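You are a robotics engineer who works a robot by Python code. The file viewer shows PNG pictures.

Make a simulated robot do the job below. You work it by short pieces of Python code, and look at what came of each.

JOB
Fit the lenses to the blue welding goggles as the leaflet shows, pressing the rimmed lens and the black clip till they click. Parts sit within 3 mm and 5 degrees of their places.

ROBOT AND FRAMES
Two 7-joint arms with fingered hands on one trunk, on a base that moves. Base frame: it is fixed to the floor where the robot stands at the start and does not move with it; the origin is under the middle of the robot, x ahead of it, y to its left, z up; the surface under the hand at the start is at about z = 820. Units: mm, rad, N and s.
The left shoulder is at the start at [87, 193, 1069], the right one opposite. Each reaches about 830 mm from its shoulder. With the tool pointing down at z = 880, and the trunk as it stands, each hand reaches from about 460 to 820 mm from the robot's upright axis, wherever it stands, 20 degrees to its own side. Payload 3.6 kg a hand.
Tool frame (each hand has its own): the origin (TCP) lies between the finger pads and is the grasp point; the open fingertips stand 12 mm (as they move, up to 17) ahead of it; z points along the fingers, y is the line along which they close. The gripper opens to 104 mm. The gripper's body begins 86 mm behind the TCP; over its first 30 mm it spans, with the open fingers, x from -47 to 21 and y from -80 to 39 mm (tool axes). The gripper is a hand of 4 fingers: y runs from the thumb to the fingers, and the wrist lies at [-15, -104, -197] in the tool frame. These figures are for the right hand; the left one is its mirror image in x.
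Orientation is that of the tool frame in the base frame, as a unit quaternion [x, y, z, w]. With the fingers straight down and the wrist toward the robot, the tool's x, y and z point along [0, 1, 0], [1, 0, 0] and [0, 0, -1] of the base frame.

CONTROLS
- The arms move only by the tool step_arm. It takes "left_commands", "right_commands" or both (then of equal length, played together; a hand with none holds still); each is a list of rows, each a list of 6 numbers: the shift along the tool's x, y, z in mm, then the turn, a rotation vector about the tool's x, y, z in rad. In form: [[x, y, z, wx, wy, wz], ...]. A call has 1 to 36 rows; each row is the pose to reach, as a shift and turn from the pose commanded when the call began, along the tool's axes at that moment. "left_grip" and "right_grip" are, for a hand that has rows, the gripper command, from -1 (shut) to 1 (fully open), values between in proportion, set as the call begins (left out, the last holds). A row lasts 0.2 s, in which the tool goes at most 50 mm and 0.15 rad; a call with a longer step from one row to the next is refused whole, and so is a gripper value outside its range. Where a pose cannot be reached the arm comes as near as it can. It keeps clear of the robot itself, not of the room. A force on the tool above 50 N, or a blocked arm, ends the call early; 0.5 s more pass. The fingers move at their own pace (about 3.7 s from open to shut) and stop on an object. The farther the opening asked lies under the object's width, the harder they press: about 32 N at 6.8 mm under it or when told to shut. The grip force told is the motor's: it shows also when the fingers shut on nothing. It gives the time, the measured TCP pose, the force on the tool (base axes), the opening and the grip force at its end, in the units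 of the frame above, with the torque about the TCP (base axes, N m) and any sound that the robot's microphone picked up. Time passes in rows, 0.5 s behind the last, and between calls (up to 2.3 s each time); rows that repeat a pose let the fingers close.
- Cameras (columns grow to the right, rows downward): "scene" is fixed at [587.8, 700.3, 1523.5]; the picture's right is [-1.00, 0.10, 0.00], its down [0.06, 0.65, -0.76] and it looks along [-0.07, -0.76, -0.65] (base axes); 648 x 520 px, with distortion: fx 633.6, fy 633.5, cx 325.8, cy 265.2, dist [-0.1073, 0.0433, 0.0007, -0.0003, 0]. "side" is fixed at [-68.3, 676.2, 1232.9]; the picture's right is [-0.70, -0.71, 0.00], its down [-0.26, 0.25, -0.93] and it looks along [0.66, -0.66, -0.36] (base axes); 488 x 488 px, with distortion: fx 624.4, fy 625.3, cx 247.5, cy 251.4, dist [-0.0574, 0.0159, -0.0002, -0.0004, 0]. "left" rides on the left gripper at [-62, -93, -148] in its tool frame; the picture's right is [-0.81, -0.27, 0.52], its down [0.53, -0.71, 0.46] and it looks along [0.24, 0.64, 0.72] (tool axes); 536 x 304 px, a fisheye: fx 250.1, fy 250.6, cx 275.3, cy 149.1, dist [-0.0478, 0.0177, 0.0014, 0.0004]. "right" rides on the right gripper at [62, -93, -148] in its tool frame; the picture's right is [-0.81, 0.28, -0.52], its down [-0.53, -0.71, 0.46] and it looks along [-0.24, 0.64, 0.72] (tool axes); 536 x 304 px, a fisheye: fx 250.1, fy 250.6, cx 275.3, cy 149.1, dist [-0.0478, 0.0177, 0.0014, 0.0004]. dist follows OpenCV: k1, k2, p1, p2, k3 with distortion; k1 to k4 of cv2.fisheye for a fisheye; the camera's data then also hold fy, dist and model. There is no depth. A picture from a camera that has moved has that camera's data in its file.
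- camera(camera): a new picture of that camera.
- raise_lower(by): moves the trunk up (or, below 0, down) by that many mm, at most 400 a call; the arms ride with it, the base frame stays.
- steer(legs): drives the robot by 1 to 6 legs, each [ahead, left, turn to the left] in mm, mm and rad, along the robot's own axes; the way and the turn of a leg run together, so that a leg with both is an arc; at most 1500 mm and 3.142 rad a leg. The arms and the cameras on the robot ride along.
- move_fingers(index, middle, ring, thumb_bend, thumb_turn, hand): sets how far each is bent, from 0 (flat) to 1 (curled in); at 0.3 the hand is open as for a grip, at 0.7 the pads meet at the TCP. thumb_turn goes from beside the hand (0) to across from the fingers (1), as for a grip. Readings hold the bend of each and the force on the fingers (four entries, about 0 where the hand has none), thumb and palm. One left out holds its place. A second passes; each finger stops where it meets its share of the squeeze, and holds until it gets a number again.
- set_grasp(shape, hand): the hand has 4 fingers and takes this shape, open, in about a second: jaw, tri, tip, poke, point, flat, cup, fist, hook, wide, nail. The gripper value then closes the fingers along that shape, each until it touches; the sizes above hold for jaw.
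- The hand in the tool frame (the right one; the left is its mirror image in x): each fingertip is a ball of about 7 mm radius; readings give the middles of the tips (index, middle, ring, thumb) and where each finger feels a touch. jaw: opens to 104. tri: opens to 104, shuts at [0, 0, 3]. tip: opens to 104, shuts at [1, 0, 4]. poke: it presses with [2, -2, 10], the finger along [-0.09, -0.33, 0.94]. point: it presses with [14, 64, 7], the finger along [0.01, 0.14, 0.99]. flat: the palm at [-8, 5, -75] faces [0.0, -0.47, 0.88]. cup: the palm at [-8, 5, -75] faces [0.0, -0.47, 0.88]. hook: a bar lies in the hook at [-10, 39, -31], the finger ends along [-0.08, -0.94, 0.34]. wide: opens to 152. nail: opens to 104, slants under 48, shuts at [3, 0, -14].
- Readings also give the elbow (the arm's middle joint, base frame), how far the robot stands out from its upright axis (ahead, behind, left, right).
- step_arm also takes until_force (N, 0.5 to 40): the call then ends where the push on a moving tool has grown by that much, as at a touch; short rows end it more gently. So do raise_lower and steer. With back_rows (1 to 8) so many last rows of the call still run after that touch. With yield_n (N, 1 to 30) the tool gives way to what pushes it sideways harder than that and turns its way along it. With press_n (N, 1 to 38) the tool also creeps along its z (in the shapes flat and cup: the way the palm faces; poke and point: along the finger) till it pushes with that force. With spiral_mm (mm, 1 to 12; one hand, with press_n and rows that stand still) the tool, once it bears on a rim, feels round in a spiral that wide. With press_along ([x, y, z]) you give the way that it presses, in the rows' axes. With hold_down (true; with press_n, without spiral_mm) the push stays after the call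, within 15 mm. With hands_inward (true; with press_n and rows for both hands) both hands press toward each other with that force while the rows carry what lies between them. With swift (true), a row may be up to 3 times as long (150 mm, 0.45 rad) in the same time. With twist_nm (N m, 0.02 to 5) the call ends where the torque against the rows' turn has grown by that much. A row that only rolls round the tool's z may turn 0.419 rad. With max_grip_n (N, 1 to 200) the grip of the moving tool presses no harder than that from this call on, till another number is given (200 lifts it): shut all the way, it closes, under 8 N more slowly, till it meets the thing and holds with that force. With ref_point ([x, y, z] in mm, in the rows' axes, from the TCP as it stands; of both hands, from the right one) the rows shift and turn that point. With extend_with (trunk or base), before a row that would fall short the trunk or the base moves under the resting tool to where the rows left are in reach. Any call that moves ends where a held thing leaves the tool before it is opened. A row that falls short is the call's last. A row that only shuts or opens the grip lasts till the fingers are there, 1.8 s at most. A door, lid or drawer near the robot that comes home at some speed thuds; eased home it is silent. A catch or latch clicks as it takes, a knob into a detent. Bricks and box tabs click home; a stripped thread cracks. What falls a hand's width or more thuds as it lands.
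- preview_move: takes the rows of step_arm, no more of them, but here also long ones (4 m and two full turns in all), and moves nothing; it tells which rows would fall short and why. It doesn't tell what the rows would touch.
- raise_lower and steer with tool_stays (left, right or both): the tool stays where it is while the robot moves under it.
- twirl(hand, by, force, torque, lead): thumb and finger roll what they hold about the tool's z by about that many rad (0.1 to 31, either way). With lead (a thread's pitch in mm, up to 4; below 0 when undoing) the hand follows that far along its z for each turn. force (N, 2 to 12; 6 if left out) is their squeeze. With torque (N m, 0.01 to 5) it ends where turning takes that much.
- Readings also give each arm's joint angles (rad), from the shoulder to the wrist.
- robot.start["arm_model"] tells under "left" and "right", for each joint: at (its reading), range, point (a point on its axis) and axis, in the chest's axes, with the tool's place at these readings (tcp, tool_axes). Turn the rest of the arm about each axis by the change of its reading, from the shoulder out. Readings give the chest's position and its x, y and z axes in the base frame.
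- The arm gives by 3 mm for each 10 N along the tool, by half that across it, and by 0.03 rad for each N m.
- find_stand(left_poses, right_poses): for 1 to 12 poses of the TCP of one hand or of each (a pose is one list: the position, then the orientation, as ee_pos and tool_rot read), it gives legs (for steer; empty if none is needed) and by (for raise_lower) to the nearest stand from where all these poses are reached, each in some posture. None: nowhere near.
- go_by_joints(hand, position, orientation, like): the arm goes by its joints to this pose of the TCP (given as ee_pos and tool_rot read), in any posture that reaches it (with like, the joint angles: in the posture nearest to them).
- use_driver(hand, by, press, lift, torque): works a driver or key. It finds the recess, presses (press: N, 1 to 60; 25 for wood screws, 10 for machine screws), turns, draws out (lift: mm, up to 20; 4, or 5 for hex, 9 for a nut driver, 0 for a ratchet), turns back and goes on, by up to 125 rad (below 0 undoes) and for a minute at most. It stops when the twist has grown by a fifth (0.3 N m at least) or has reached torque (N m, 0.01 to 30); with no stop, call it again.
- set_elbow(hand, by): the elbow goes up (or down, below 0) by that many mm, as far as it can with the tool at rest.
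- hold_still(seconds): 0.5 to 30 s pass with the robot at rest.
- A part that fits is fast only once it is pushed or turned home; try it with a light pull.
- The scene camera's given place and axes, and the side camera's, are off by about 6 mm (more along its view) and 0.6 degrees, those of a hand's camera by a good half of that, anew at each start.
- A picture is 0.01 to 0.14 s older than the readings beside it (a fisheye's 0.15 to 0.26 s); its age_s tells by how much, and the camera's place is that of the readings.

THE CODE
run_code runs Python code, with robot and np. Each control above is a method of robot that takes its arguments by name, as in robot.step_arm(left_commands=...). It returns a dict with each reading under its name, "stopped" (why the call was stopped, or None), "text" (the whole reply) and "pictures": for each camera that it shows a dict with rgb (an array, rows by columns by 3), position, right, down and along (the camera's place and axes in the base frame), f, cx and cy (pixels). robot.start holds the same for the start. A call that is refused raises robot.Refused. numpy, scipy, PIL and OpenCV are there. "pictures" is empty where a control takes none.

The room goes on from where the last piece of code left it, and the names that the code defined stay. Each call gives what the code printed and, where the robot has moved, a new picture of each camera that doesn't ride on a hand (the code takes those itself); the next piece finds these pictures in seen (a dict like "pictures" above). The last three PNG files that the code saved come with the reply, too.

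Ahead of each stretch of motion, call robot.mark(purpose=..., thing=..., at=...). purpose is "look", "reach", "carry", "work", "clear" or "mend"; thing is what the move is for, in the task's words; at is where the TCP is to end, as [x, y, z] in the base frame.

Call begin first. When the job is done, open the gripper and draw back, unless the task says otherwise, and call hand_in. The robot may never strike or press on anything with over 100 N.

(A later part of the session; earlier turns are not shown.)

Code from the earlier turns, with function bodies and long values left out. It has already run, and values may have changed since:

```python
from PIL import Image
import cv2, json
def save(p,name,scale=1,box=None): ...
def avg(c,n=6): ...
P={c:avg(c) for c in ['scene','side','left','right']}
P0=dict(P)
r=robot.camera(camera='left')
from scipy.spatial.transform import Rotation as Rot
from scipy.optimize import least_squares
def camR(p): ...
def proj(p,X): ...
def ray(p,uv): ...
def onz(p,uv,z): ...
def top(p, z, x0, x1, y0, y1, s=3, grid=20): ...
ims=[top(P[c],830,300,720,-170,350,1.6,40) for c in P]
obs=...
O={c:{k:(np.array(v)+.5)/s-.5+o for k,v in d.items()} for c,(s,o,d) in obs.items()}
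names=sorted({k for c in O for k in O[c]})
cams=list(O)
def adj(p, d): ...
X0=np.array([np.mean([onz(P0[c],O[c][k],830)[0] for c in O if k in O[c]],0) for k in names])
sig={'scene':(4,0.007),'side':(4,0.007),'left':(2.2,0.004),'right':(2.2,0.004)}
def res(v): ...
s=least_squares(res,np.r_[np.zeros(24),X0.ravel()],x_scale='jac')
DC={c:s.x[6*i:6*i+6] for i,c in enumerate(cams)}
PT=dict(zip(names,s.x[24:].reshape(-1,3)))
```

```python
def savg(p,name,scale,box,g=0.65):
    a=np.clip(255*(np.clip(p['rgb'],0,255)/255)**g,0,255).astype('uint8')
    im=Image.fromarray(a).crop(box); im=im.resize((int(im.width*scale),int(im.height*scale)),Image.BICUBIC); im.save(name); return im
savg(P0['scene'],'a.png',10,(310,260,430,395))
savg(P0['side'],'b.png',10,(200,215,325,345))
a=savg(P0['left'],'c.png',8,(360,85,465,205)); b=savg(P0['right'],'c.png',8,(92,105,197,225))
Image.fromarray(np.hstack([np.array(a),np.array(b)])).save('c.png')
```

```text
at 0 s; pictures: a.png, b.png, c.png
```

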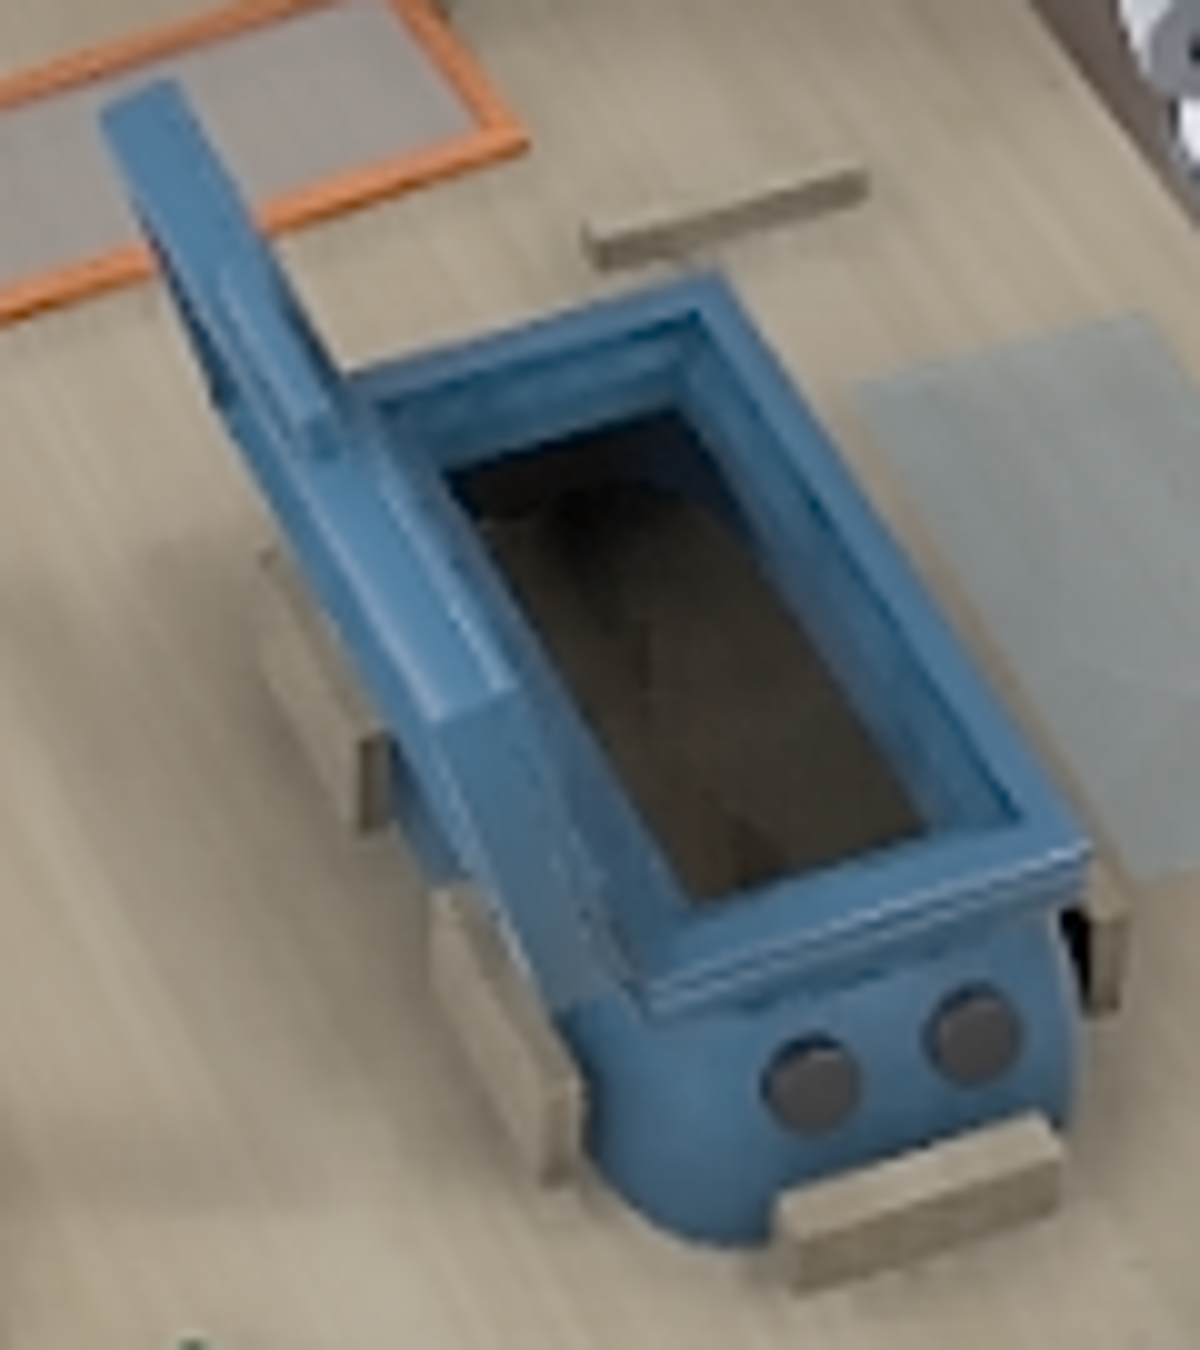

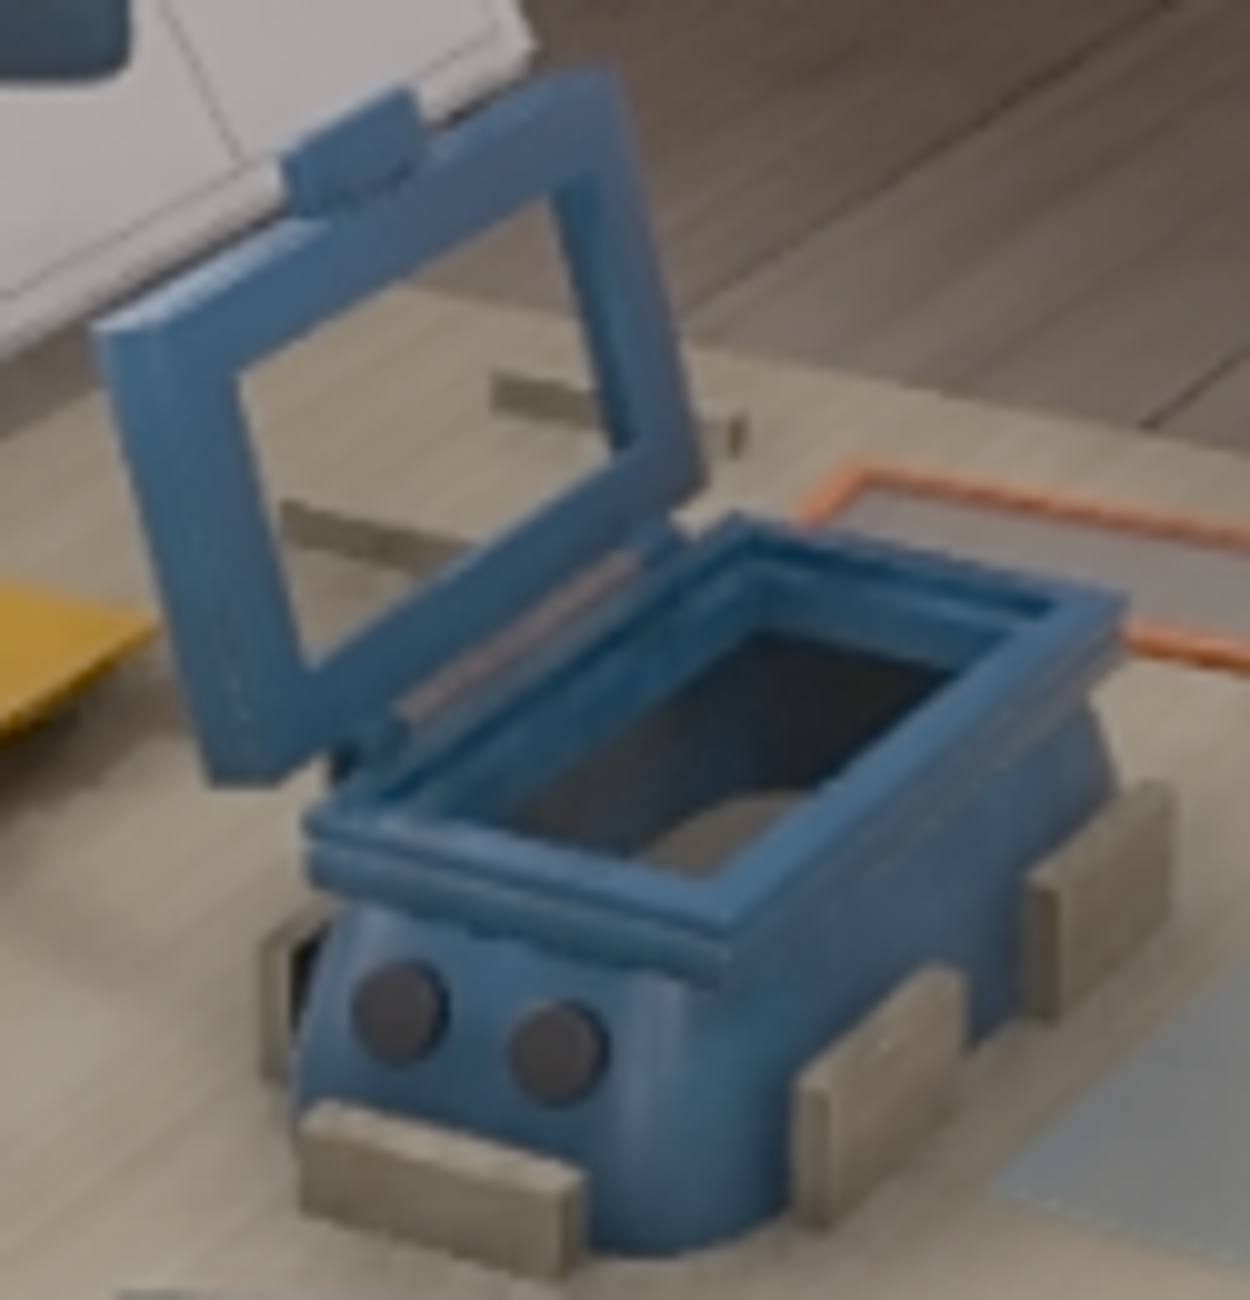

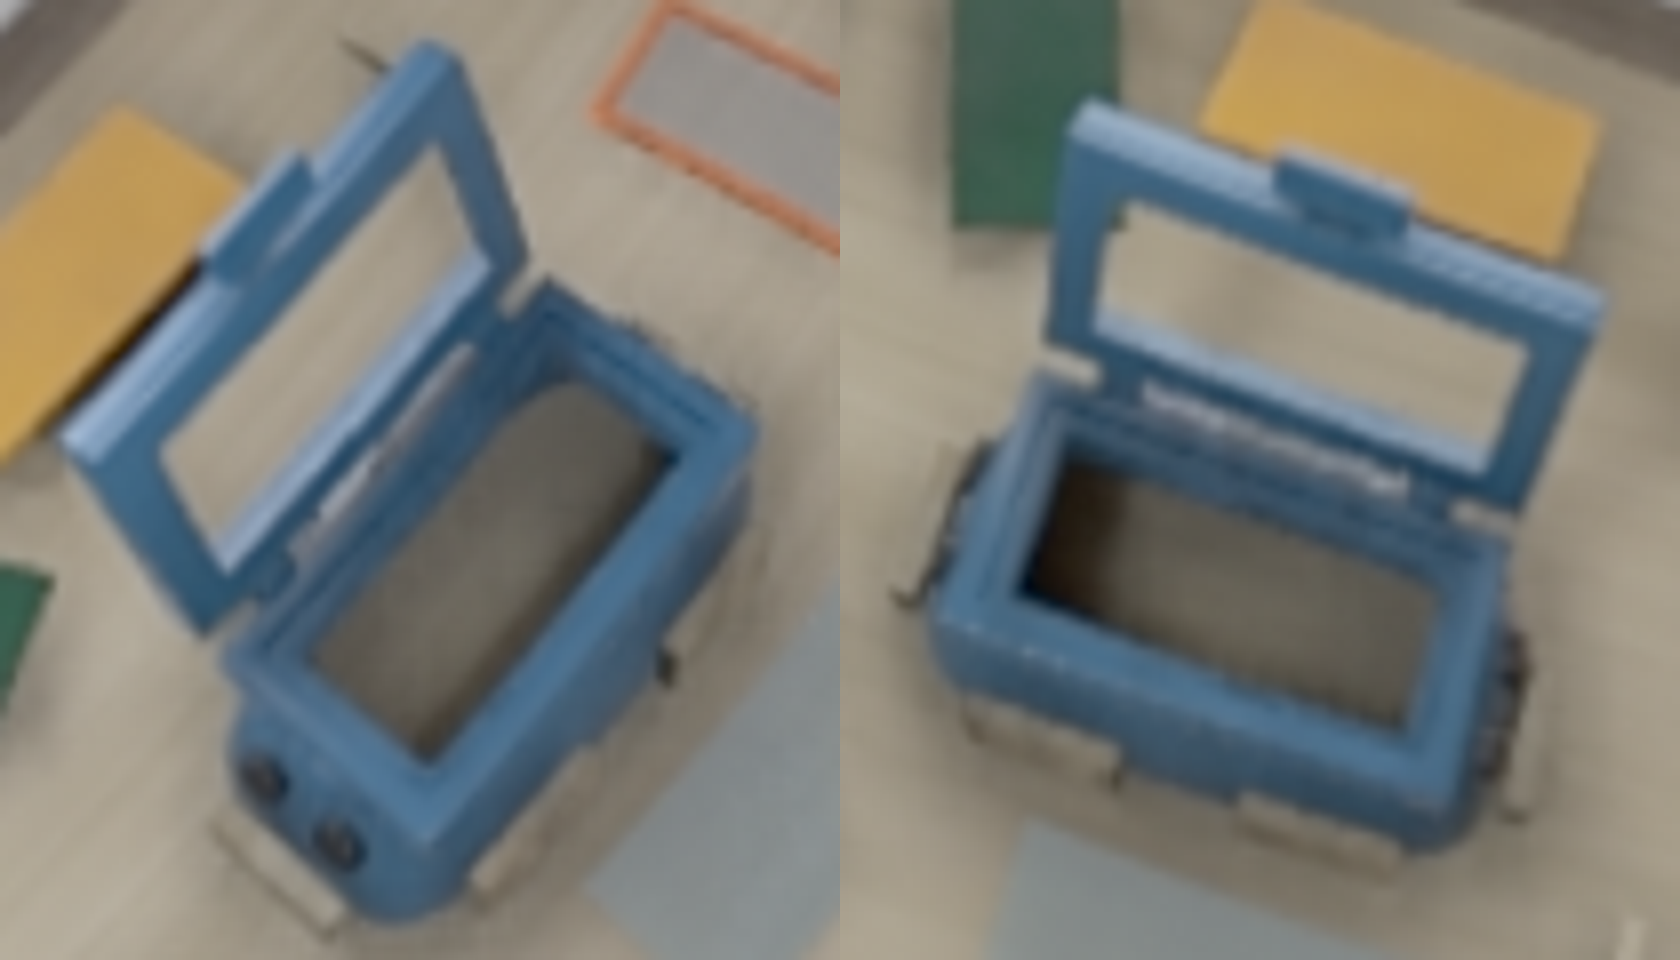

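```python
PA={c:adj(P0[c],DC[c]) for c in P0}
def tri(lst):
    A=np.zeros((3,3));b=np.zeros(3)
    for p,uv in lst:
        d=ray(p,uv)[0]; M=np.eye(3)-np.outer(d,d); A+=M;b+=M@p['position']
    X=np.linalg.solve(A,b)
    X=least_squares(lambda X:np.concatenate([proj(p,X)-uv for p,uv in lst]),X).x
    return X,[round(float(np.linalg.norm(proj(p,X)-uv)),2) for p,uv in lst]
def px(v,s,o): return (np.array(v,float)+.5)/s-.5+o
cr={'scene':(10,(310,260)),'side':(10,(200,215)),'left':(8,(360,85)),'right':(8,(92-105,105))}
gp=dict(rNR=dict(scene=(720,268),side=(1132,598),left=(760,425),right=(1450,795)),
rNL=dict(scene=(1090,845),side=(728,918),left=(425,835),right=(935,610)),
rFL=dict(scene=(645,990),side=(305,815),left=(220,655),right=(1035,375)),
rFR=dict(side=(738,510),left=(548,278),right=(1508,542)),
pNR=dict(scene=(700,310),side=(1062,600)),
pNL=dict(scene=(1022,820),side=(705,882)),
pFR=dict(scene=(378,403),side=(745,530)),
fTRo=dict(scene=(98,108),side=(565,65),left=(425,35),right=(1608,295)),
fTRi=dict(scene=(178,80),side=(612,68),left=(455,55),right=(1597,328)),
fTLo=dict(scene=(430,722),side=(93,325),left=(60,435),right=(1088,98)),
fTLi=dict(scene=(518,688),side=(165,330),left=(88,458),right=(1070,132)),
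fBLi=dict(side=(275,787),left=(205,638),right=(1045,340)),
fBRi=dict(side=(708,485),left=(528,262),right=(1522,515)),
tabL=dict(scene=(312,425),side=(290,160),left=(210,262),right=(1280,155)),
tabR=dict(scene=(235,270),side=(405,90),left=(302,152),right=(1415,198)),
pinL=dict(side=(405,715),left=(300,548),right=(1145,392)),
pinR=dict(side=(635,560),left=(468,350),right=(1405,480)))
th=np.radians(15.2); ex=np.array([np.cos(th),np.sin(th),0]); ey=np.array([-np.sin(th),np.cos(th),0]); ez=np.array([0,0,1.])
for k,d in gp.items():
    X,e=tri([(PA[c],px(v,*cr[c])) for c,v in d.items()]); PT[k]=X
GC=np.mean([PT[k] for k in ['rNR','rNL','rFL','rFR']],0);print(GC)
for k,d in gp.items():
    X,e=tri([(PA[c],px(v,*cr[c])) for c,v in d.items()])
    print(k,X.round(1),(np.array([ex,ey,ez])@(X-GC)).round(1),e)
```

```text
[471.748  89.712 876.508]
rNR [456.7  21.9 876.6] [-32.3 -61.5   0.1] [0.3, 0.6, 0.31, 0.51]
rNL [425.3 140.7 877.2] [-31.5  61.4   0.7] [0.19, 0.61, 0.89, 0.79]
rFL [487.6 156.5 874.9] [32.9 60.3 -1.6] [0.53, 0.47, 0.42, 1.31]
rFR [517.4  39.7 877.4] [ 31.  -60.2   0.9] [0.11, 0.3, 0.21]
pNR [461.1  31.  877.3] [-25.6 -53.8   0.8] [0.21, 0.2]
pNL [433.6 135.4 877.2] [-24.9  54.1   0.7] [0.26, 0.25]
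pFR [510.5  45.4 877.8] [ 25.8 -53.    1.2] [0.06, 0.06]
fTRo [549.2  46.3 940.5] [ 63.3 -62.2  64. ] [0.69, 0.92, 0.05, 0.42]
fTRi [538.9  45.2 942.9] [ 53.1 -60.6  66.4] [0.17, 0.02, 0.28, 0.3]
fTLo [518.3 165.5 939.7] [64.8 60.9 63.2] [0.39, 0.21, 0.09, 0.62]
fTLi [507.6 163.  941.8] [53.8 61.3 65.3] [0.07, 0.6, 0.96, 0.19]
fBLi [491.9 158.  878.9] [37.4 60.6  2.4] [0.11, 0.26, 0.26]
fBRi [523.2  40.7 879.8] [ 36.8 -60.8   3.3] [0.29, 0.45, 0.28]
tabL [527.9 120.5 948.9] [62.3 15.  72.4] [0.51, 0.56, 0.55, 0.24]
tabR [535.6  91.1 950.5] [ 62.  -15.3  74. ] [0.71, 0.42, 0.49, 0.37]
pinL [496.3 129.6 879.4] [34.2 32.   2.9] [0.34, 0.76, 0.67]
pinR [513.7  67.3 878.9] [ 34.6 -32.7   2.4] [0.84, 0.29, 0.79]
at 0 s; pictures: none, as the robot has not moved
```

```python
def Rdown(yaw):
    a=np.radians(yaw); y=np.array([np.cos(a),np.sin(a),0]); z=np.array([0,0,-1.]); return np.c_[np.cross(y,z),y,z]
def pose(p,R): return [float(v) for v in p]+[float(v) for v in Rot.from_matrix(R).as_quat()]
S=robot.start
def cur(h,r=None):
    r=r or S; return np.array(r[h+'_ee_pos'],float),Rot.from_quat(r[h+'_tool_rot']).as_matrix()
def row(p0,R0,p,R): return [float(v) for v in np.r_[R0.T@(np.array(p)-p0),Rot.from_matrix(R0.T@R).as_rotvec()]]
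T=dict(rim=([531.7,-63.3,835],109.4),seat=([472,90,882],15),seatH=([472,90,960],15),flap=([560,110,945],15),clear=([394.6,49.3,835],12.5),green=([574.6,229.7,842],-49),clip=([377.5,210.8,845],-41))
for h in ['left','right']:
    p0,R0=cur(h)
    for k,(p,y) in T.items():
        r=robot.preview_move(**{h+'_commands':[row(p0,R0,p,Rdown(y))]})
        print(h,k,r['text'])
print(robot.find_stand(right_poses=[pose(T[k][0],Rdown(T[k][1])) for k in ['rim','seat','seatH','flap','clear']],left_poses=[pose(T[k][0],Rdown(T[k][1])) for k in ['green','seat','seatH','clip']])['text'])
```

```text
left rim left hand would fall short: row 1 (row 1: joint 2, 6 at its end (1 is at the shoulder); short by 262.0 mm and 1.1 rad; no clear posture reaches the last pose from here; it does with the base 100.0 mm ahead and 0.0 to the left; it does with the tool turned by [-0.244, -0.087, 0.0] rad about the base axes; with extend_with the robot looks for a place from which the rows are in reach)
left fingertips at the last pose, as now bent (base frame): [[519.0, -8.0, 833.0], [503.0, -13.0, 832.0], [487.0, -17.0, 836.0], [553.0, -120.0, 834.0]]
left seat every row is in reach
left fingertips at the last pose, as now bent (base frame): [[531.0, 98.0, 879.0], [527.0, 115.0, 878.0], [524.0, 131.0, 882.0], [416.0, 73.0, 880.0]]
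left seatH every row is in reach
left fingertips at the last pose, as now bent (base frame): [[530.0, 98.0, 957.0], [527.0, 115.0, 956.0], [524.0, 132.0, 960.0], [416.0, 74.0, 958.0]]
left flap every row is in reach
left fingertips at the last pose, as now bent (base frame): [[619.0, 118.0, 943.0], [615.0, 135.0, 942.0], [612.0, 152.0, 946.0], [504.0, 94.0, 943.0]]
left clear left hand would fall short: row 1 (row 1: joint 4 at its end (1 is at the shoulder); short by 194.0 mm and 0.105 rad; another posture of the arm reaches the last pose; with extend_with the robot looks for a place from which the rows are in reach)
left fingertips at the last pose, as now bent (base frame): [[454.0, 55.0, 832.0], [451.0, 72.0, 831.0], [448.0, 88.0, 835.0], [338.0, 35.0, 833.0]]
left green every row is in reach
left fingertips at the last pose, as now bent (base frame): [[609.0, 181.0, 840.0], [623.0, 191.0, 839.0], [636.0, 202.0, 843.0], [537.0, 273.0, 840.0]]
left clip left hand would fall short: row 1 (row 1: joint 4 at its end (1 is at the shoulder); short by 75.0 mm and 0.175 rad; another posture of the arm reaches the last pose; with extend_with the robot looks for a place from which the rows are in reach)
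left fingertips at the last pose, as now bent (base frame): [[418.0, 167.0, 842.0], [430.0, 179.0, 841.0], [442.0, 191.0, 845.0], [334.0, 248.0, 843.0]]
right rim right hand would fall short: row 1 (row 1: joint 7 at its end (1 is at the shoulder); short by 146.0 mm and 0.838 rad; another posture of the arm reaches the last pose; with extend_with the robot looks for a place from which the rows are in reach)
right fingertips at the last pose, as now bent (base frame): [[507.0, -11.0, 832.0], [523.0, -4.0, 831.0], [539.0, 1.0, 835.0], [552.0, -119.0, 834.0]]
right seat every row is in reach
right fingertips at the last pose, as now bent (base frame): [[527.0, 110.0, 879.0], [532.0, 94.0, 878.0], [537.0, 78.0, 882.0], [415.0, 74.0, 880.0]]
right seatH every row is in reach
right fingertips at the last pose, as now bent (base frame): [[527.0, 111.0, 957.0], [532.0, 94.0, 956.0], [537.0, 78.0, 960.0], [415.0, 75.0, 958.0]]
right flap every row is in reach
right fingertips at the last pose, as now bent (base frame): [[615.0, 131.0, 942.0], [620.0, 114.0, 941.0], [625.0, 98.0, 945.0], [503.0, 94.0, 943.0]]
right clear every row is in reach
right fingertips at the last pose, as now bent (base frame): [[450.0, 67.0, 832.0], [455.0, 51.0, 831.0], [459.0, 34.0, 835.0], [337.0, 36.0, 833.0]]
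right green right hand would fall short: row 1 (row 1: the arm would meet the robot's body; short by 434.0 mm and 0.838 rad; no clear posture reaches the last pose from here; it does with the base 71.0 mm ahead and 71.0 to the left; it does with the tool turned by [0.524, -0.035, 0.0] rad about the base axes; with extend_with the robot looks for a place from which the rows are in reach)
right fingertips at the last pose, as now bent (base frame): [[617.0, 189.0, 839.0], [605.0, 178.0, 838.0], [592.0, 166.0, 842.0], [536.0, 274.0, 840.0]]
right clip right hand would fall short: row 1 (row 1: the arm would meet the robot's body; short by 397.0 mm and 0.698 rad; no clear posture reaches the last pose from here; it does with the base 0.0 mm ahead and 100.0 to the left; it does with the tool turned by [0.175, 0.192, 0.0] rad about the base axes; with extend_with the robot looks for a place from which the rows are in reach)
right fingertips at the last pose, as now bent (base frame): [[425.0, 177.0, 842.0], [415.0, 163.0, 841.0], [404.0, 150.0, 845.0], [333.0, 249.0, 843.0]]
legs: []
by: 0.0
at 0 s; pictures: scene, side
```

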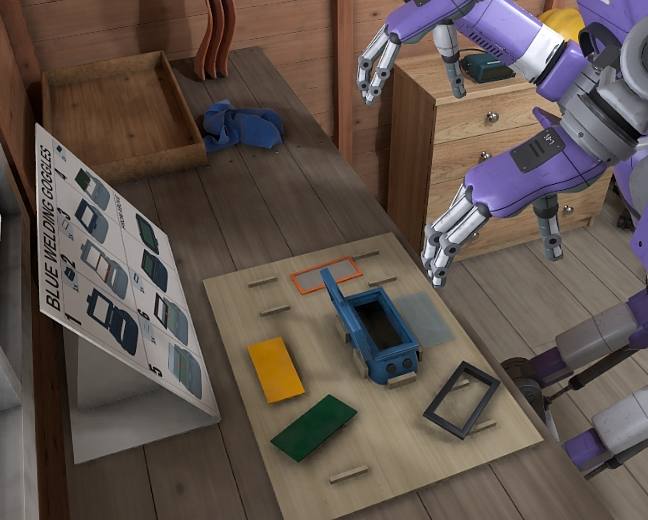

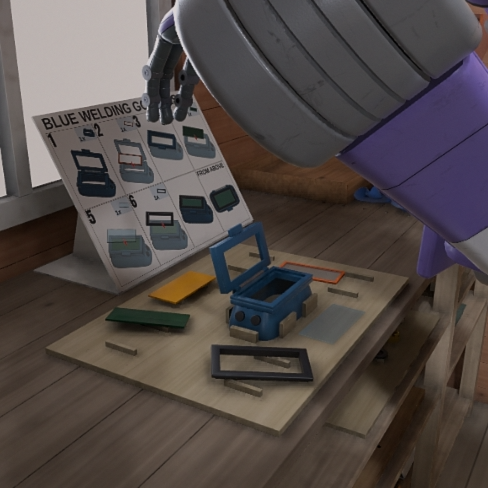

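```python
AM=robot.start['arm_model']
def fk(h,q,r=None,full=False):
    r=r or S; m=AM[h]; R=np.eye(3); t=np.zeros(3); pts=[];axs=[]
    for i in range(7):
        a=np.array(m['axis'][i]); p=np.array(m['point'][i])
        pts.append(R@p+t);axs.append(R@a)
        Ri=cv2.Rodrigues(a*(q[i]-m['at'][i]))[0]
        t=t+R@(p-Ri@p); R=R@Ri
    C=np.array(r['chest axes']).T; c=np.array(r['chest position'])
    p=C@(R@np.array(m['tcp'])+t)+c; Rt=C@R@np.array(m['tool_axes']).T
    if full: return p,Rt,np.array(pts)@C.T+c,np.array(axs)@C.T
    return p,Rt
def ik(h,p,R,q0,r=None,it=80):
    rg=np.array(AM[h]['range']); q=np.array(q0,float)
    for i in range(it):
        pp,RR,pts,axs=fk(h,q,r,True)
        e=np.r_[(p-pp)/300,cv2.Rodrigues(R@RR.T)[0].ravel()]
        if np.linalg.norm(e)<2e-3: return q,True
        J=np.r_[np.cross(axs,pp-pts).T/300,axs.T]
        dq=J.T@np.linalg.solve(J@J.T+1e-3*np.eye(6),e)
        dq*=min(1,0.4/np.abs(dq).max()); q=np.clip(q+dq,rg[:,0],rg[:,1])
    return q,False
def sols(h,p,R,n=80,r=None,show=6):
    rg=np.array(AM[h]['range']); rs=np.random.RandomState(0); out=[]
    for i in range(n):
        q,ok=ik(h,np.array(p,float),R,rs.uniform(rg[:,0],rg[:,1]),r)
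        if ok: out.append((np.minimum(q-rg[:,0],rg[:,1]-q).min(),q))
    out.sort(key=lambda a:-a[0]); seen_=set()
    for m,q in out:
        key=tuple(np.sign(q[[2,4,5]]))
        if key in seen_: continue
        seen_.add(key)
        if show: print('   ',round(m,2),q.round(2),'elbow',fk(h,q,r,True)[2][3].round())
    return out
for h in ['left','right']: print(fk(h,S[h+'_joint angles'])[0],S[h+'_joint angles'])
T['rim2']=([531.7,-63.3,835],-70.6)
for h,ks in [('right',['rim','rim2','seat','flap','clear']),('left',['green','seat','clip','clear'])]:
    for k in ks:
        print(h,k); sols(h,T[k][0],Rdown(T[k][1]))
```

```text
[ 400.295  258.817 1131.789] [0.665, 2.047, 0.681, 2.126, 1.93, -1.403, 0.81]
[ 417.763  -44.451 1152.927] [2.651, 0.48, -1.077, 1.951, -1.555, 2.011, -1.703]
right rim
    0.69 [ 2.14  0.6  -1.64  1.41  2.17 -1.22 -1.24] elbow [ 361. -344. 1059.]
    0.66 [ 1.98  0.59 -1.39  1.41 -1.15  1.34  1.97] elbow [ 359. -343. 1022.]
    0.01 [-0.92  2.55  1.37  1.41 -0.88  1.16  1.86] elbow [ 362. -342. 1076.]
    0.0 [-0.86  2.56  1.28  1.41  2.34 -1.13 -1.32] elbow [ 363. -339. 1089.]
right rim2
    0.02 [ 2.19  0.26 -1.71  1.63 -1.9   1.98 -0.59] elbow [ 397. -243. 1072.]
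    0.0 [ 2.17  0.26 -1.68  1.63  1.21 -2.01  2.54] elbow [ 396. -244. 1064.]
right seat
    0.52 [ 2.29  0.24 -1.65  1.99  1.01 -1.44  1.56] elbow [ 395. -239. 1104.]
    0.43 [ 2.13  0.24 -1.5   2.   -2.22  1.58 -1.68] elbow [ 397. -240. 1059.]
right flap
    0.55 [ 2.27  0.15 -1.46  1.58  1.08 -1.45  1.18] elbow [ 398. -211. 1103.]
    0.55 [ 2.25  0.15 -1.44  1.58 -2.08  1.46 -1.97] elbow [ 399. -210. 1098.]
    0.0 [ 1.53 -0.4  -0.46  1.58 -0.08 -1.95  0.31] elbow [329. -59. 919.]
right clear
    0.19 [ 2.29  0.28 -1.81  2.32  0.89 -1.53  1.9 ] elbow [ 393. -252. 1099.]
    0.19 [ 2.02  0.32 -1.59  2.32 -2.36  1.74 -1.43] elbow [ 390. -262. 1022.]
    0.0 [ 0.75 -0.38 -0.69  2.32 -0.52 -2.01  0.09] elbow [153. -60. 791.]
left green
    0.86 [ 1.77  1.03 -1.11  1.66  1.57 -1.08 -0.33] elbow [ 260.  447. 1008.]
    0.41 [-0.57  2.15  0.91  1.66  2.07 -0.64 -0.48] elbow [ 270.  441. 1127.]
    0.34 [-0.43  2.23  0.7   1.66 -0.88  0.54  2.55] elbow [ 275.  428. 1154.]
    0.25 [ 1.37  0.78 -0.44  1.66 -1.88  1.46  2.75] elbow [267. 403. 920.]
    0.0 [ 2.77 -0.15  2.57  1.66  1.55  1.06  0.96] elbow [ 358.  163. 1224.]
    0.0 [ 2.77 -0.15  2.57  1.66 -1.59 -1.06 -2.18] elbow [ 358.  163. 1224.]
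left seat
    0.23 [ 2.24  0.68 -1.6   2.29  1.   -1.73  1.82] elbow [ 348.  366. 1085.]
    0.13 [ 2.01  0.66 -1.36  2.29 -2.24  1.88 -1.43] elbow [ 349.  362. 1033.]
    0.1 [-0.93  2.46  1.57  2.29  0.99 -1.75  1.81] elbow [ 348.  366. 1078.]
    0.09 [-0.78  2.47  1.41  2.29 -2.1   1.64 -1.26] elbow [ 346.  364. 1113.]
left clip
    0.0 [ 0.29  2.42 -0.2   2.51 -0.19 -0.13  2.06] elbow [ 185.  404. 1278.]
    0.0 [ 0.33  2.27 -0.17  2.51  0.8  -0.18  1.03] elbow [ 168.  434. 1251.]
    0.0 [ 2.76  1.58 -2.28  2.51 -1.84  0.88 -2.85] elbow [ 115.  505. 1064.]
    0.0 [ 0.55  1.23  0.09  2.51  1.28 -1.22  0.18] elbow [111. 488. 965.]
    0.0 [ 0.28  2.46 -0.21  2.51  2.62  0.14 -0.73] elbow [ 191.  393. 1286.]
    0.0 [ 0.75  0.46  0.28  2.51 -2.07  1.99  3.  ] elbow [158. 340. 800.]
    0.0 [ 2.9  -0.4   2.42  2.51 -1.26 -1.32 -2.7 ] elbow [ 321.   89. 1249.]
    0.0 [ 2.9  -0.4   2.42  2.51  1.88  1.32  0.45] elbow [ 321.   89. 1249.]
left clear
    0.05 [ 2.03  0.51 -1.6   2.47 -2.29  1.95 -1.08] elbow [ 371.  319. 1027.]
    0.05 [ 2.24  0.48 -1.79  2.47  0.94 -1.79  2.19] elbow [ 377.  313. 1082.]
    0.0 [ 0.67 -0.4  -0.54  2.47 -0.81 -2.01  0.1 ] elbow [133.  57. 789.]
at 0 s; pictures: none, as the robot has not moved
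```

```python
pH=np.array([531.7,-63.3,950]);RH=Rdown(109.4)
q1,ok=ik('right',pH,RH,[2.14,.6,-1.64,1.41,2.17,-1.22,-1.24]);print(q1,ok)
q0=np.array(S['right_joint angles'])
for t in np.linspace(0,1,11):
    p,R,pts,_=fk('right',q0+(q1-q0)*t,full=True);print(p.round(),R[:,2].round(2),pts[5].round())
# leaflet corners
for k,d in dict(TL=dict(scene=(40,311),side=(32,116)),BL=dict(scene=(220,421),side=(118,294))).items():
    print(k,tri([(PA[c],np.array(v,float)) for c,v in d.items()]))
print(tri([(PA['scene'],np.array([36.,123])),(PA['right'],np.array([888,135])/2.5)]))
```

```text
[ 2.329  0.588 -1.57   1.379  2.264 -1.394 -1.132] True
[ 418.  -44. 1153.] [-0.  0. -1.] [ 314.  -60. 1350.]
[ 358.   25. 1135.] [-0.41  0.24 -0.88] [ 346.  -61. 1341.]
[ 302.   81. 1178.] [-0.74  0.45 -0.49] [ 378.  -65. 1329.]
[ 297.  117. 1265.] [-0.81  0.59  0.07] [ 410.  -70. 1314.]
[ 365.  126. 1352.] [-0.51  0.62  0.59] [ 440.  -77. 1297.]
[ 488.  108. 1386.] [0.04 0.54 0.84] [ 469.  -86. 1276.]
[ 618.   70. 1339.] [0.62 0.38 0.69] [ 496.  -97. 1254.]
[ 700.   24. 1225.] [0.96 0.2  0.21] [ 521. -109. 1230.]
[ 702.  -15. 1090.] [ 0.92  0.06 -0.39] [ 543. -124. 1203.]
[633. -42. 987.] [ 0.54  0.   -0.84] [ 563. -139. 1176.]
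[531. -63. 950.] [ 0.  0. -1.] [ 580. -157. 1147.]
TL (array([ 842.403,  237.065, 1084.211]), [1.01, 1.55])
BL (array([697.301, 198.708, 823.398]), [0.12, 0.15])
(array([ 949.442, -165.431, 1085.787]), [0.51, 1.0])
at 0 s; pictures: none, as the robot has not moved
```

```python
def upd(r,h=None,show=True):
    global S
    S={**S,**r}
    if show:
        t=r['text'].split('\n')
        o='left' if h=='right' else 'right' if h=='left' else '@@'
        print('\n'.join(l for l in t if not l.startswith((o+'_','stands','trunk travel','robot x','chest axes')) and 'elbow' not in l))
    return r
robot.mark(purpose='reach',thing='rimmed lens',at=[531.7,-63.3,834])
r=upd(robot.set_grasp(shape='nail',hand='right'),'right')
try:
    r=upd(robot.go_by_joints(hand='right',position=pH.tolist(),orientation=pose(pH,RH)[3:],like=q1.tolist()),'right')
except robot.Refused as e: print('refused',e)
```

```text
clock: 0.9
right_ee_pos: [417.0, -44.4, 1153.2]
right_tool_rot: [0.707, 0.707, 0.001, -0.001]
right_ft_force: [0.2, 0.0, 0.2]
right_wrist_torque: [-0.01, 0.0, 0.02]
right_gripper_width: 103.1
right_grasp_force: 0.1
right_shape: nail
right_bend: [0.31, 0.9, 0.92, 0.3, 0.97]
right_finger forces: [0.0, 0.0, 0.1, 0.0, 0.1, 0.0]
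right_fingertips: [[0.2, 58.1, 3.2], [-9.1, -3.2, -43.6], [-24.8, -6.4, -50.5], [0.1, -58.5, 2.0]]
right_joint angles: [2.651, 0.48, -1.077, 1.951, -1.555, 2.011, -1.703]
chest position: [70.9, 0.2, 1079.4]
clock: 5.9
right_ee_pos: [532.5, -62.4, 950.1]
right_tool_rot: [-0.169, 0.986, 0.001, 0.0]
right_ft_force: [0.0, -0.4, 0.2]
right_wrist_torque: [-0.01, -0.01, 0.03]
right_gripper_width: 103.8
right_grasp_force: 0.1
right_shape: nail
right_bend: [0.3, 0.93, 0.95, 0.3, 0.97]
right_finger forces: [0.0, 0.1, 0.0, 0.0, 0.0, 0.0]
right_fingertips: [[-0.3, 58.0, 2.1], [-8.9, -2.2, -47.2], [-24.8, -6.6, -54.7], [-0.3, -59.4, 2.5]]
right_joint angles: [2.26, 0.585, -1.468, 1.375, 2.192, -1.436, -1.103]
chest position: [70.5, 0.3, 1081.6]
at 6 s; pictures: scene, side
```

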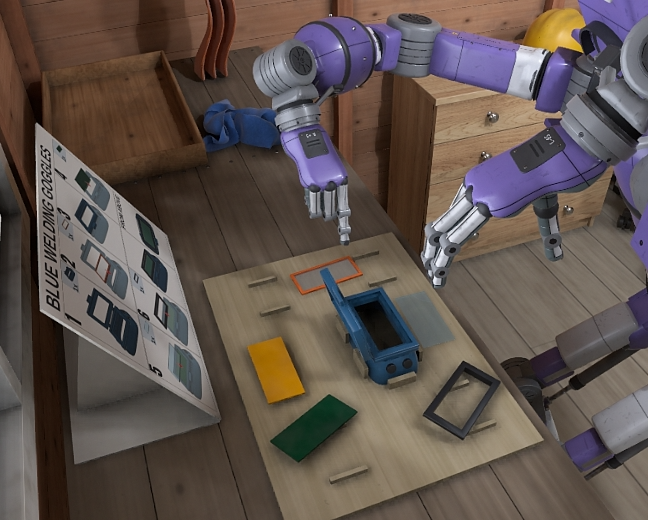

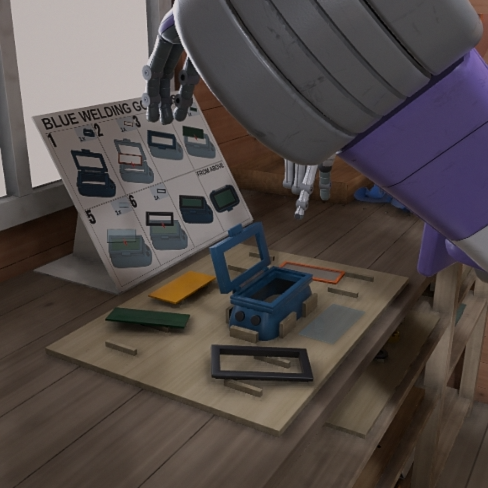

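```python
P1={c:avg(c,4) for c in ['right','left']}
def ov(p,name,polys=(),pts=(),scale=3,box=None,g=0.7):
    box=box or (0,0,p['rgb'].shape[1],p['rgb'].shape[0])
    im=np.array(savg(p,name,scale,box,g))
    f=lambda X:((proj(p,X)-box[:2]+.5)*scale-.5)
    for Q in polys:
        Q=np.array(Q,float); L=np.concatenate([np.linspace(Q[i],Q[(i+1)%len(Q)],12) for i in range(len(Q))])
        cv2.polylines(im,[(f(L)*16).astype('int32')],True,(0,255,0),1,cv2.LINE_AA,4)
    for X in pts: cv2.circle(im,tuple(int(round(v)) for v in f(np.array(X,float))),3,(255,0,0),-1)
    Image.fromarray(im).save(name); return im
def tips(h):
    p,R=cur(h); return np.array(S[h+'_fingertips'])@R.T+p
G=lambda *k:[PT[i] for i in k]
ov(adj(P1['right'],DC['right']),'a.png',[G('A','B','C','D'),G('rNR','rNL','rFL','rFR'),G('L1','L2','L3','L4')],tips('right'))
savg(P1['left'],'b.png',8,(330,0,500,130))
```

```text
at 6 s; pictures: a.png, b.png
```

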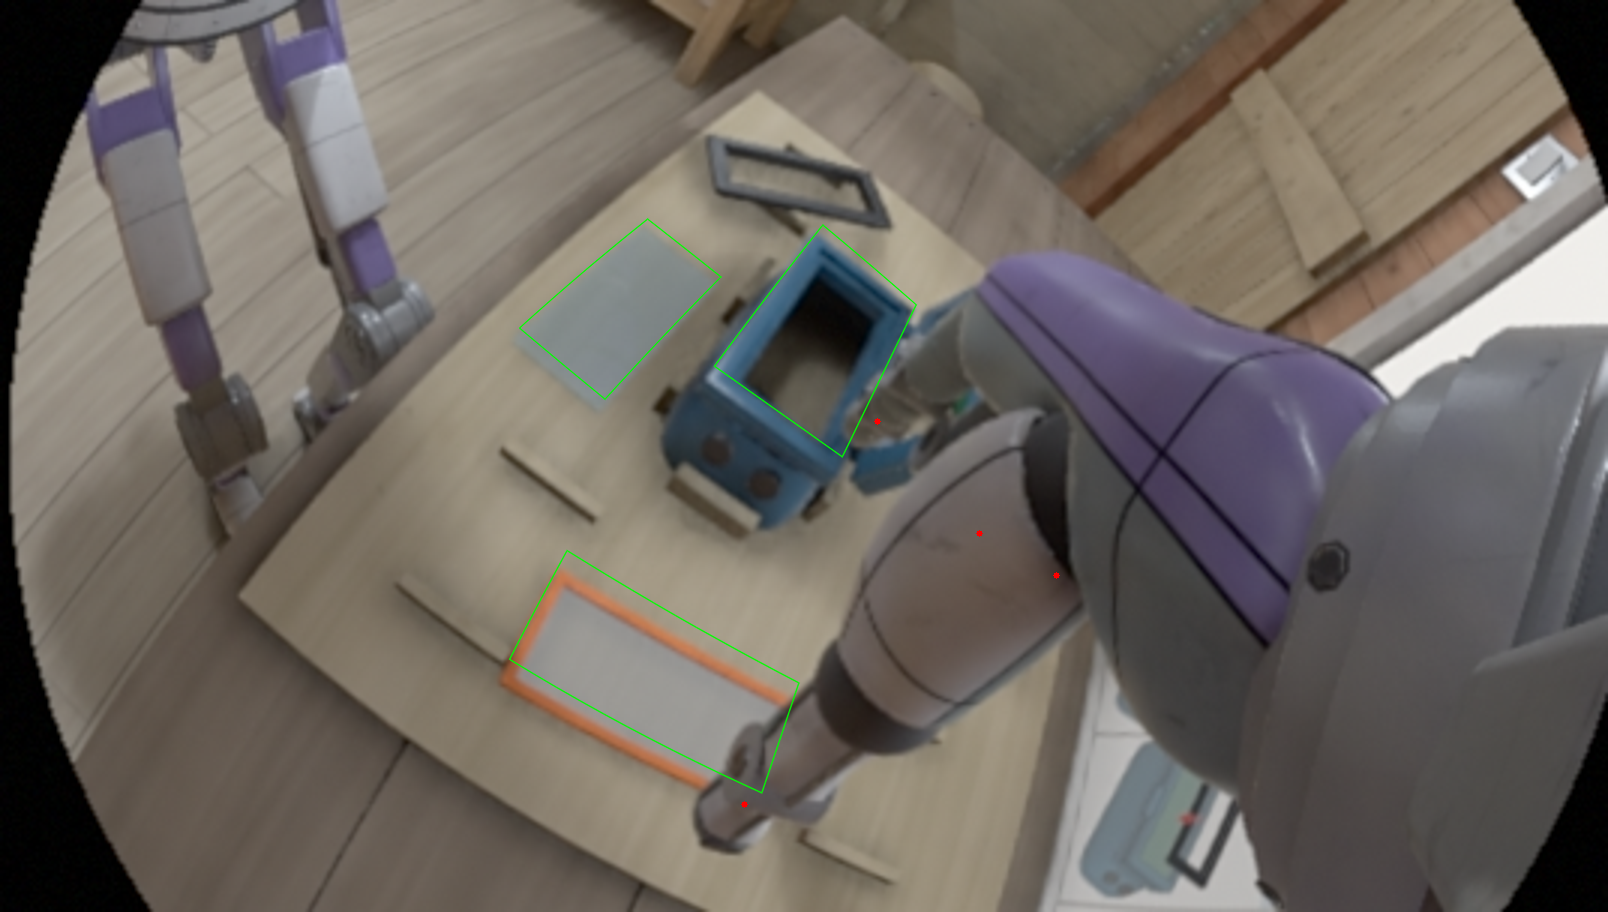

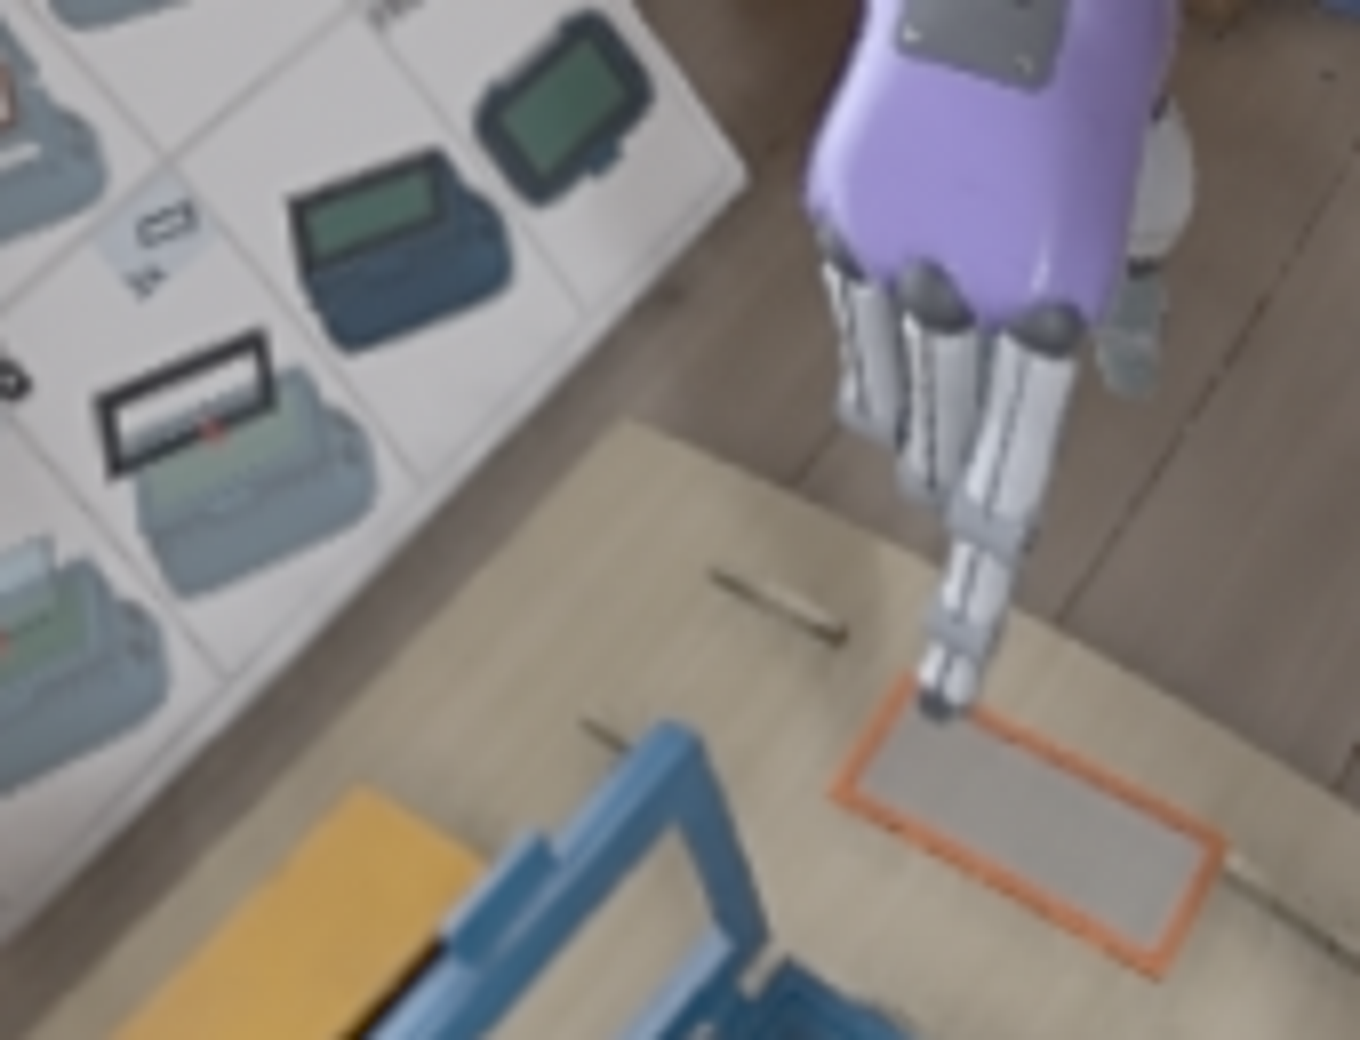

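```python
O['scene'].pop('Y3',None)
V=[dict(c=c,p=P0[c],o=dict(O[c])) for c in cams]
for v in V:
    for k in ['rNR','rNL','rFL','rFR','fTRo','fTRi','fTLo','fTLi']:
        if v['c'] in gp[k]: v['o'][k]=px(gp[k][v['c']],*cr[v['c']])
V.append(dict(c='right',p=P1['right'],o={k:px(u,3,(0,0)) for k,u in dict(NR=(239,597),NL=(759,90),D=(562,567),C=(501,682),L4=(644,223),L1=(718,281),L2=(598,411),L3=(513,339),K3=(706,135),K4=(870,172),K1=(892,225),K2=(715,192),rNR=(706,378),rNL=(819,233)).items()}))
def BA(V,kin=(0.8,0.003)):
    names=sorted({k for v in V for k in v['o']}); n=len(V)
    def cam(x,i):
        v=V[i]; j=cams.index(v['c']); q=adj(v['p'],x[6*j:6*j+6])
        return adj(q,x[24+6*i:30+6*i]) if v['c'] in('left','right') else q
    def res(x):
        X=x[24+6*n:].reshape(-1,3); r=[]
        for j,c in enumerate(cams): r+=list(x[6*j:6*j+3]/sig[c][0])+list(x[6*j+3:6*j+6]/sig[c][1])
        for i,v in enumerate(V):
            ks=list(v['o']); r+=list(((proj(cam(x,i),X[[names.index(k) for k in ks]])-np.array([v['o'][k] for k in ks]))/0.35).ravel())
            r+=list(x[24+6*i:27+6*i]/kin[0])+list(x[27+6*i:30+6*i]/kin[1])
        return np.array(r)
    s=least_squares(res,np.r_[np.zeros(24+6*n),np.array([PT[k] for k in names]).ravel()],x_scale='jac')
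    for j,c in enumerate(cams): DC[c]=s.x[6*j:6*j+6]; print(c,DC[c])
    for i,v in enumerate(V): v['q']=cam(s.x,i); v['d']=s.x[24+6*i:30+6*i]; print(i,v['c'],v['d'])
    print('rms',np.sqrt(np.mean(s.fun**2)))
    PT.update(dict(zip(names,s.x[24+6*n:].reshape(-1,3))))
sig={'scene':(5,0.008),'side':(5,0.008),'left':(3,0.005),'right':(3,0.005)}
BA(V)
def rep():
  for g in [['A','B','C','D'],['G1','G2','G3','G4'],['K1','K2','K3','K4'],['L1','L2','L3','L4'],['FL','FR','NR','NL'],['rFL','rFR','rNR','rNL']]:
    Q=np.array([PT[k] for k in g]); E=np.roll(Q,-1,0)-Q
    print(g[0],Q.mean(0),Q[:,2].round(1),np.linalg.norm(E,axis=1).round(1),np.degrees(np.arctan2(E[:,1],E[:,0])).round(1))
rep()
ov(V[4]['q'],'a.png',[G('A','B','C','D'),G('rNR','rNL','rFL','rFR'),G('L1','L2','L3','L4')],tips('right'),5,(130,30,380,300));
```

```text
scene [-5.701  3.129  1.09  -0.009 -0.016  0.011]
side [ 0.206 -0.041  1.505 -0.001  0.001 -0.   ]
right [ 3.2   -0.975  1.509 -0.003 -0.002 -0.   ]
left [-1.083  0.097  0.31  -0.    -0.001 -0.003]
0 scene [-0. -0.  0.  0.  0.  0.]
1 side [-0.  0.  0. -0. -0. -0.]
2 right [ 0.337  0.041 -0.178 -0.    -0.001 -0.001]
3 left [-0.077  0.007  0.022 -0.    -0.    -0.001]
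4 right [-0.109 -0.11   0.285 -0.001  0.     0.001]
rms 0.7572887924756675
A [535.712 -65.628 830.9  ] [831.  830.6 830.9 831.2] [ 50.3 107.8  51.1 107.5] [ -69.7 -160.1  109.9   19.5]
G1 [577.83  229.14  837.536] [837.7 830.7 836.8 844.9] [107.7  50.  108.   50.5] [-138.9  132.2   41.3  -48.1]
K1 [379.955 209.808 843.111] [851.7 840.7 834.8 845.2] [117.7  58.4 118.   57.8] [-130.   139.1   49.7  -41.3]
L1 [397.373  48.184 829.607] [829.5 829.5 829.9 829.5] [109.1  50.5 108.3  51.1] [ -77.2 -167.9  103.    12.9]
FL [513.616  99.064 827.265] [826.6 827.5 827.3 827.6] [460.  339.9 461.2 340.6] [ -74.8 -164.5  105.3   15.3]
rFL [474.885  88.399 874.628] [873.1 875.4 874.7 875.3] [121.2  63.9 123.5  64.4] [ -75.5 -163.6  104.7   14.4]
at 6 s; pictures: a.png
```

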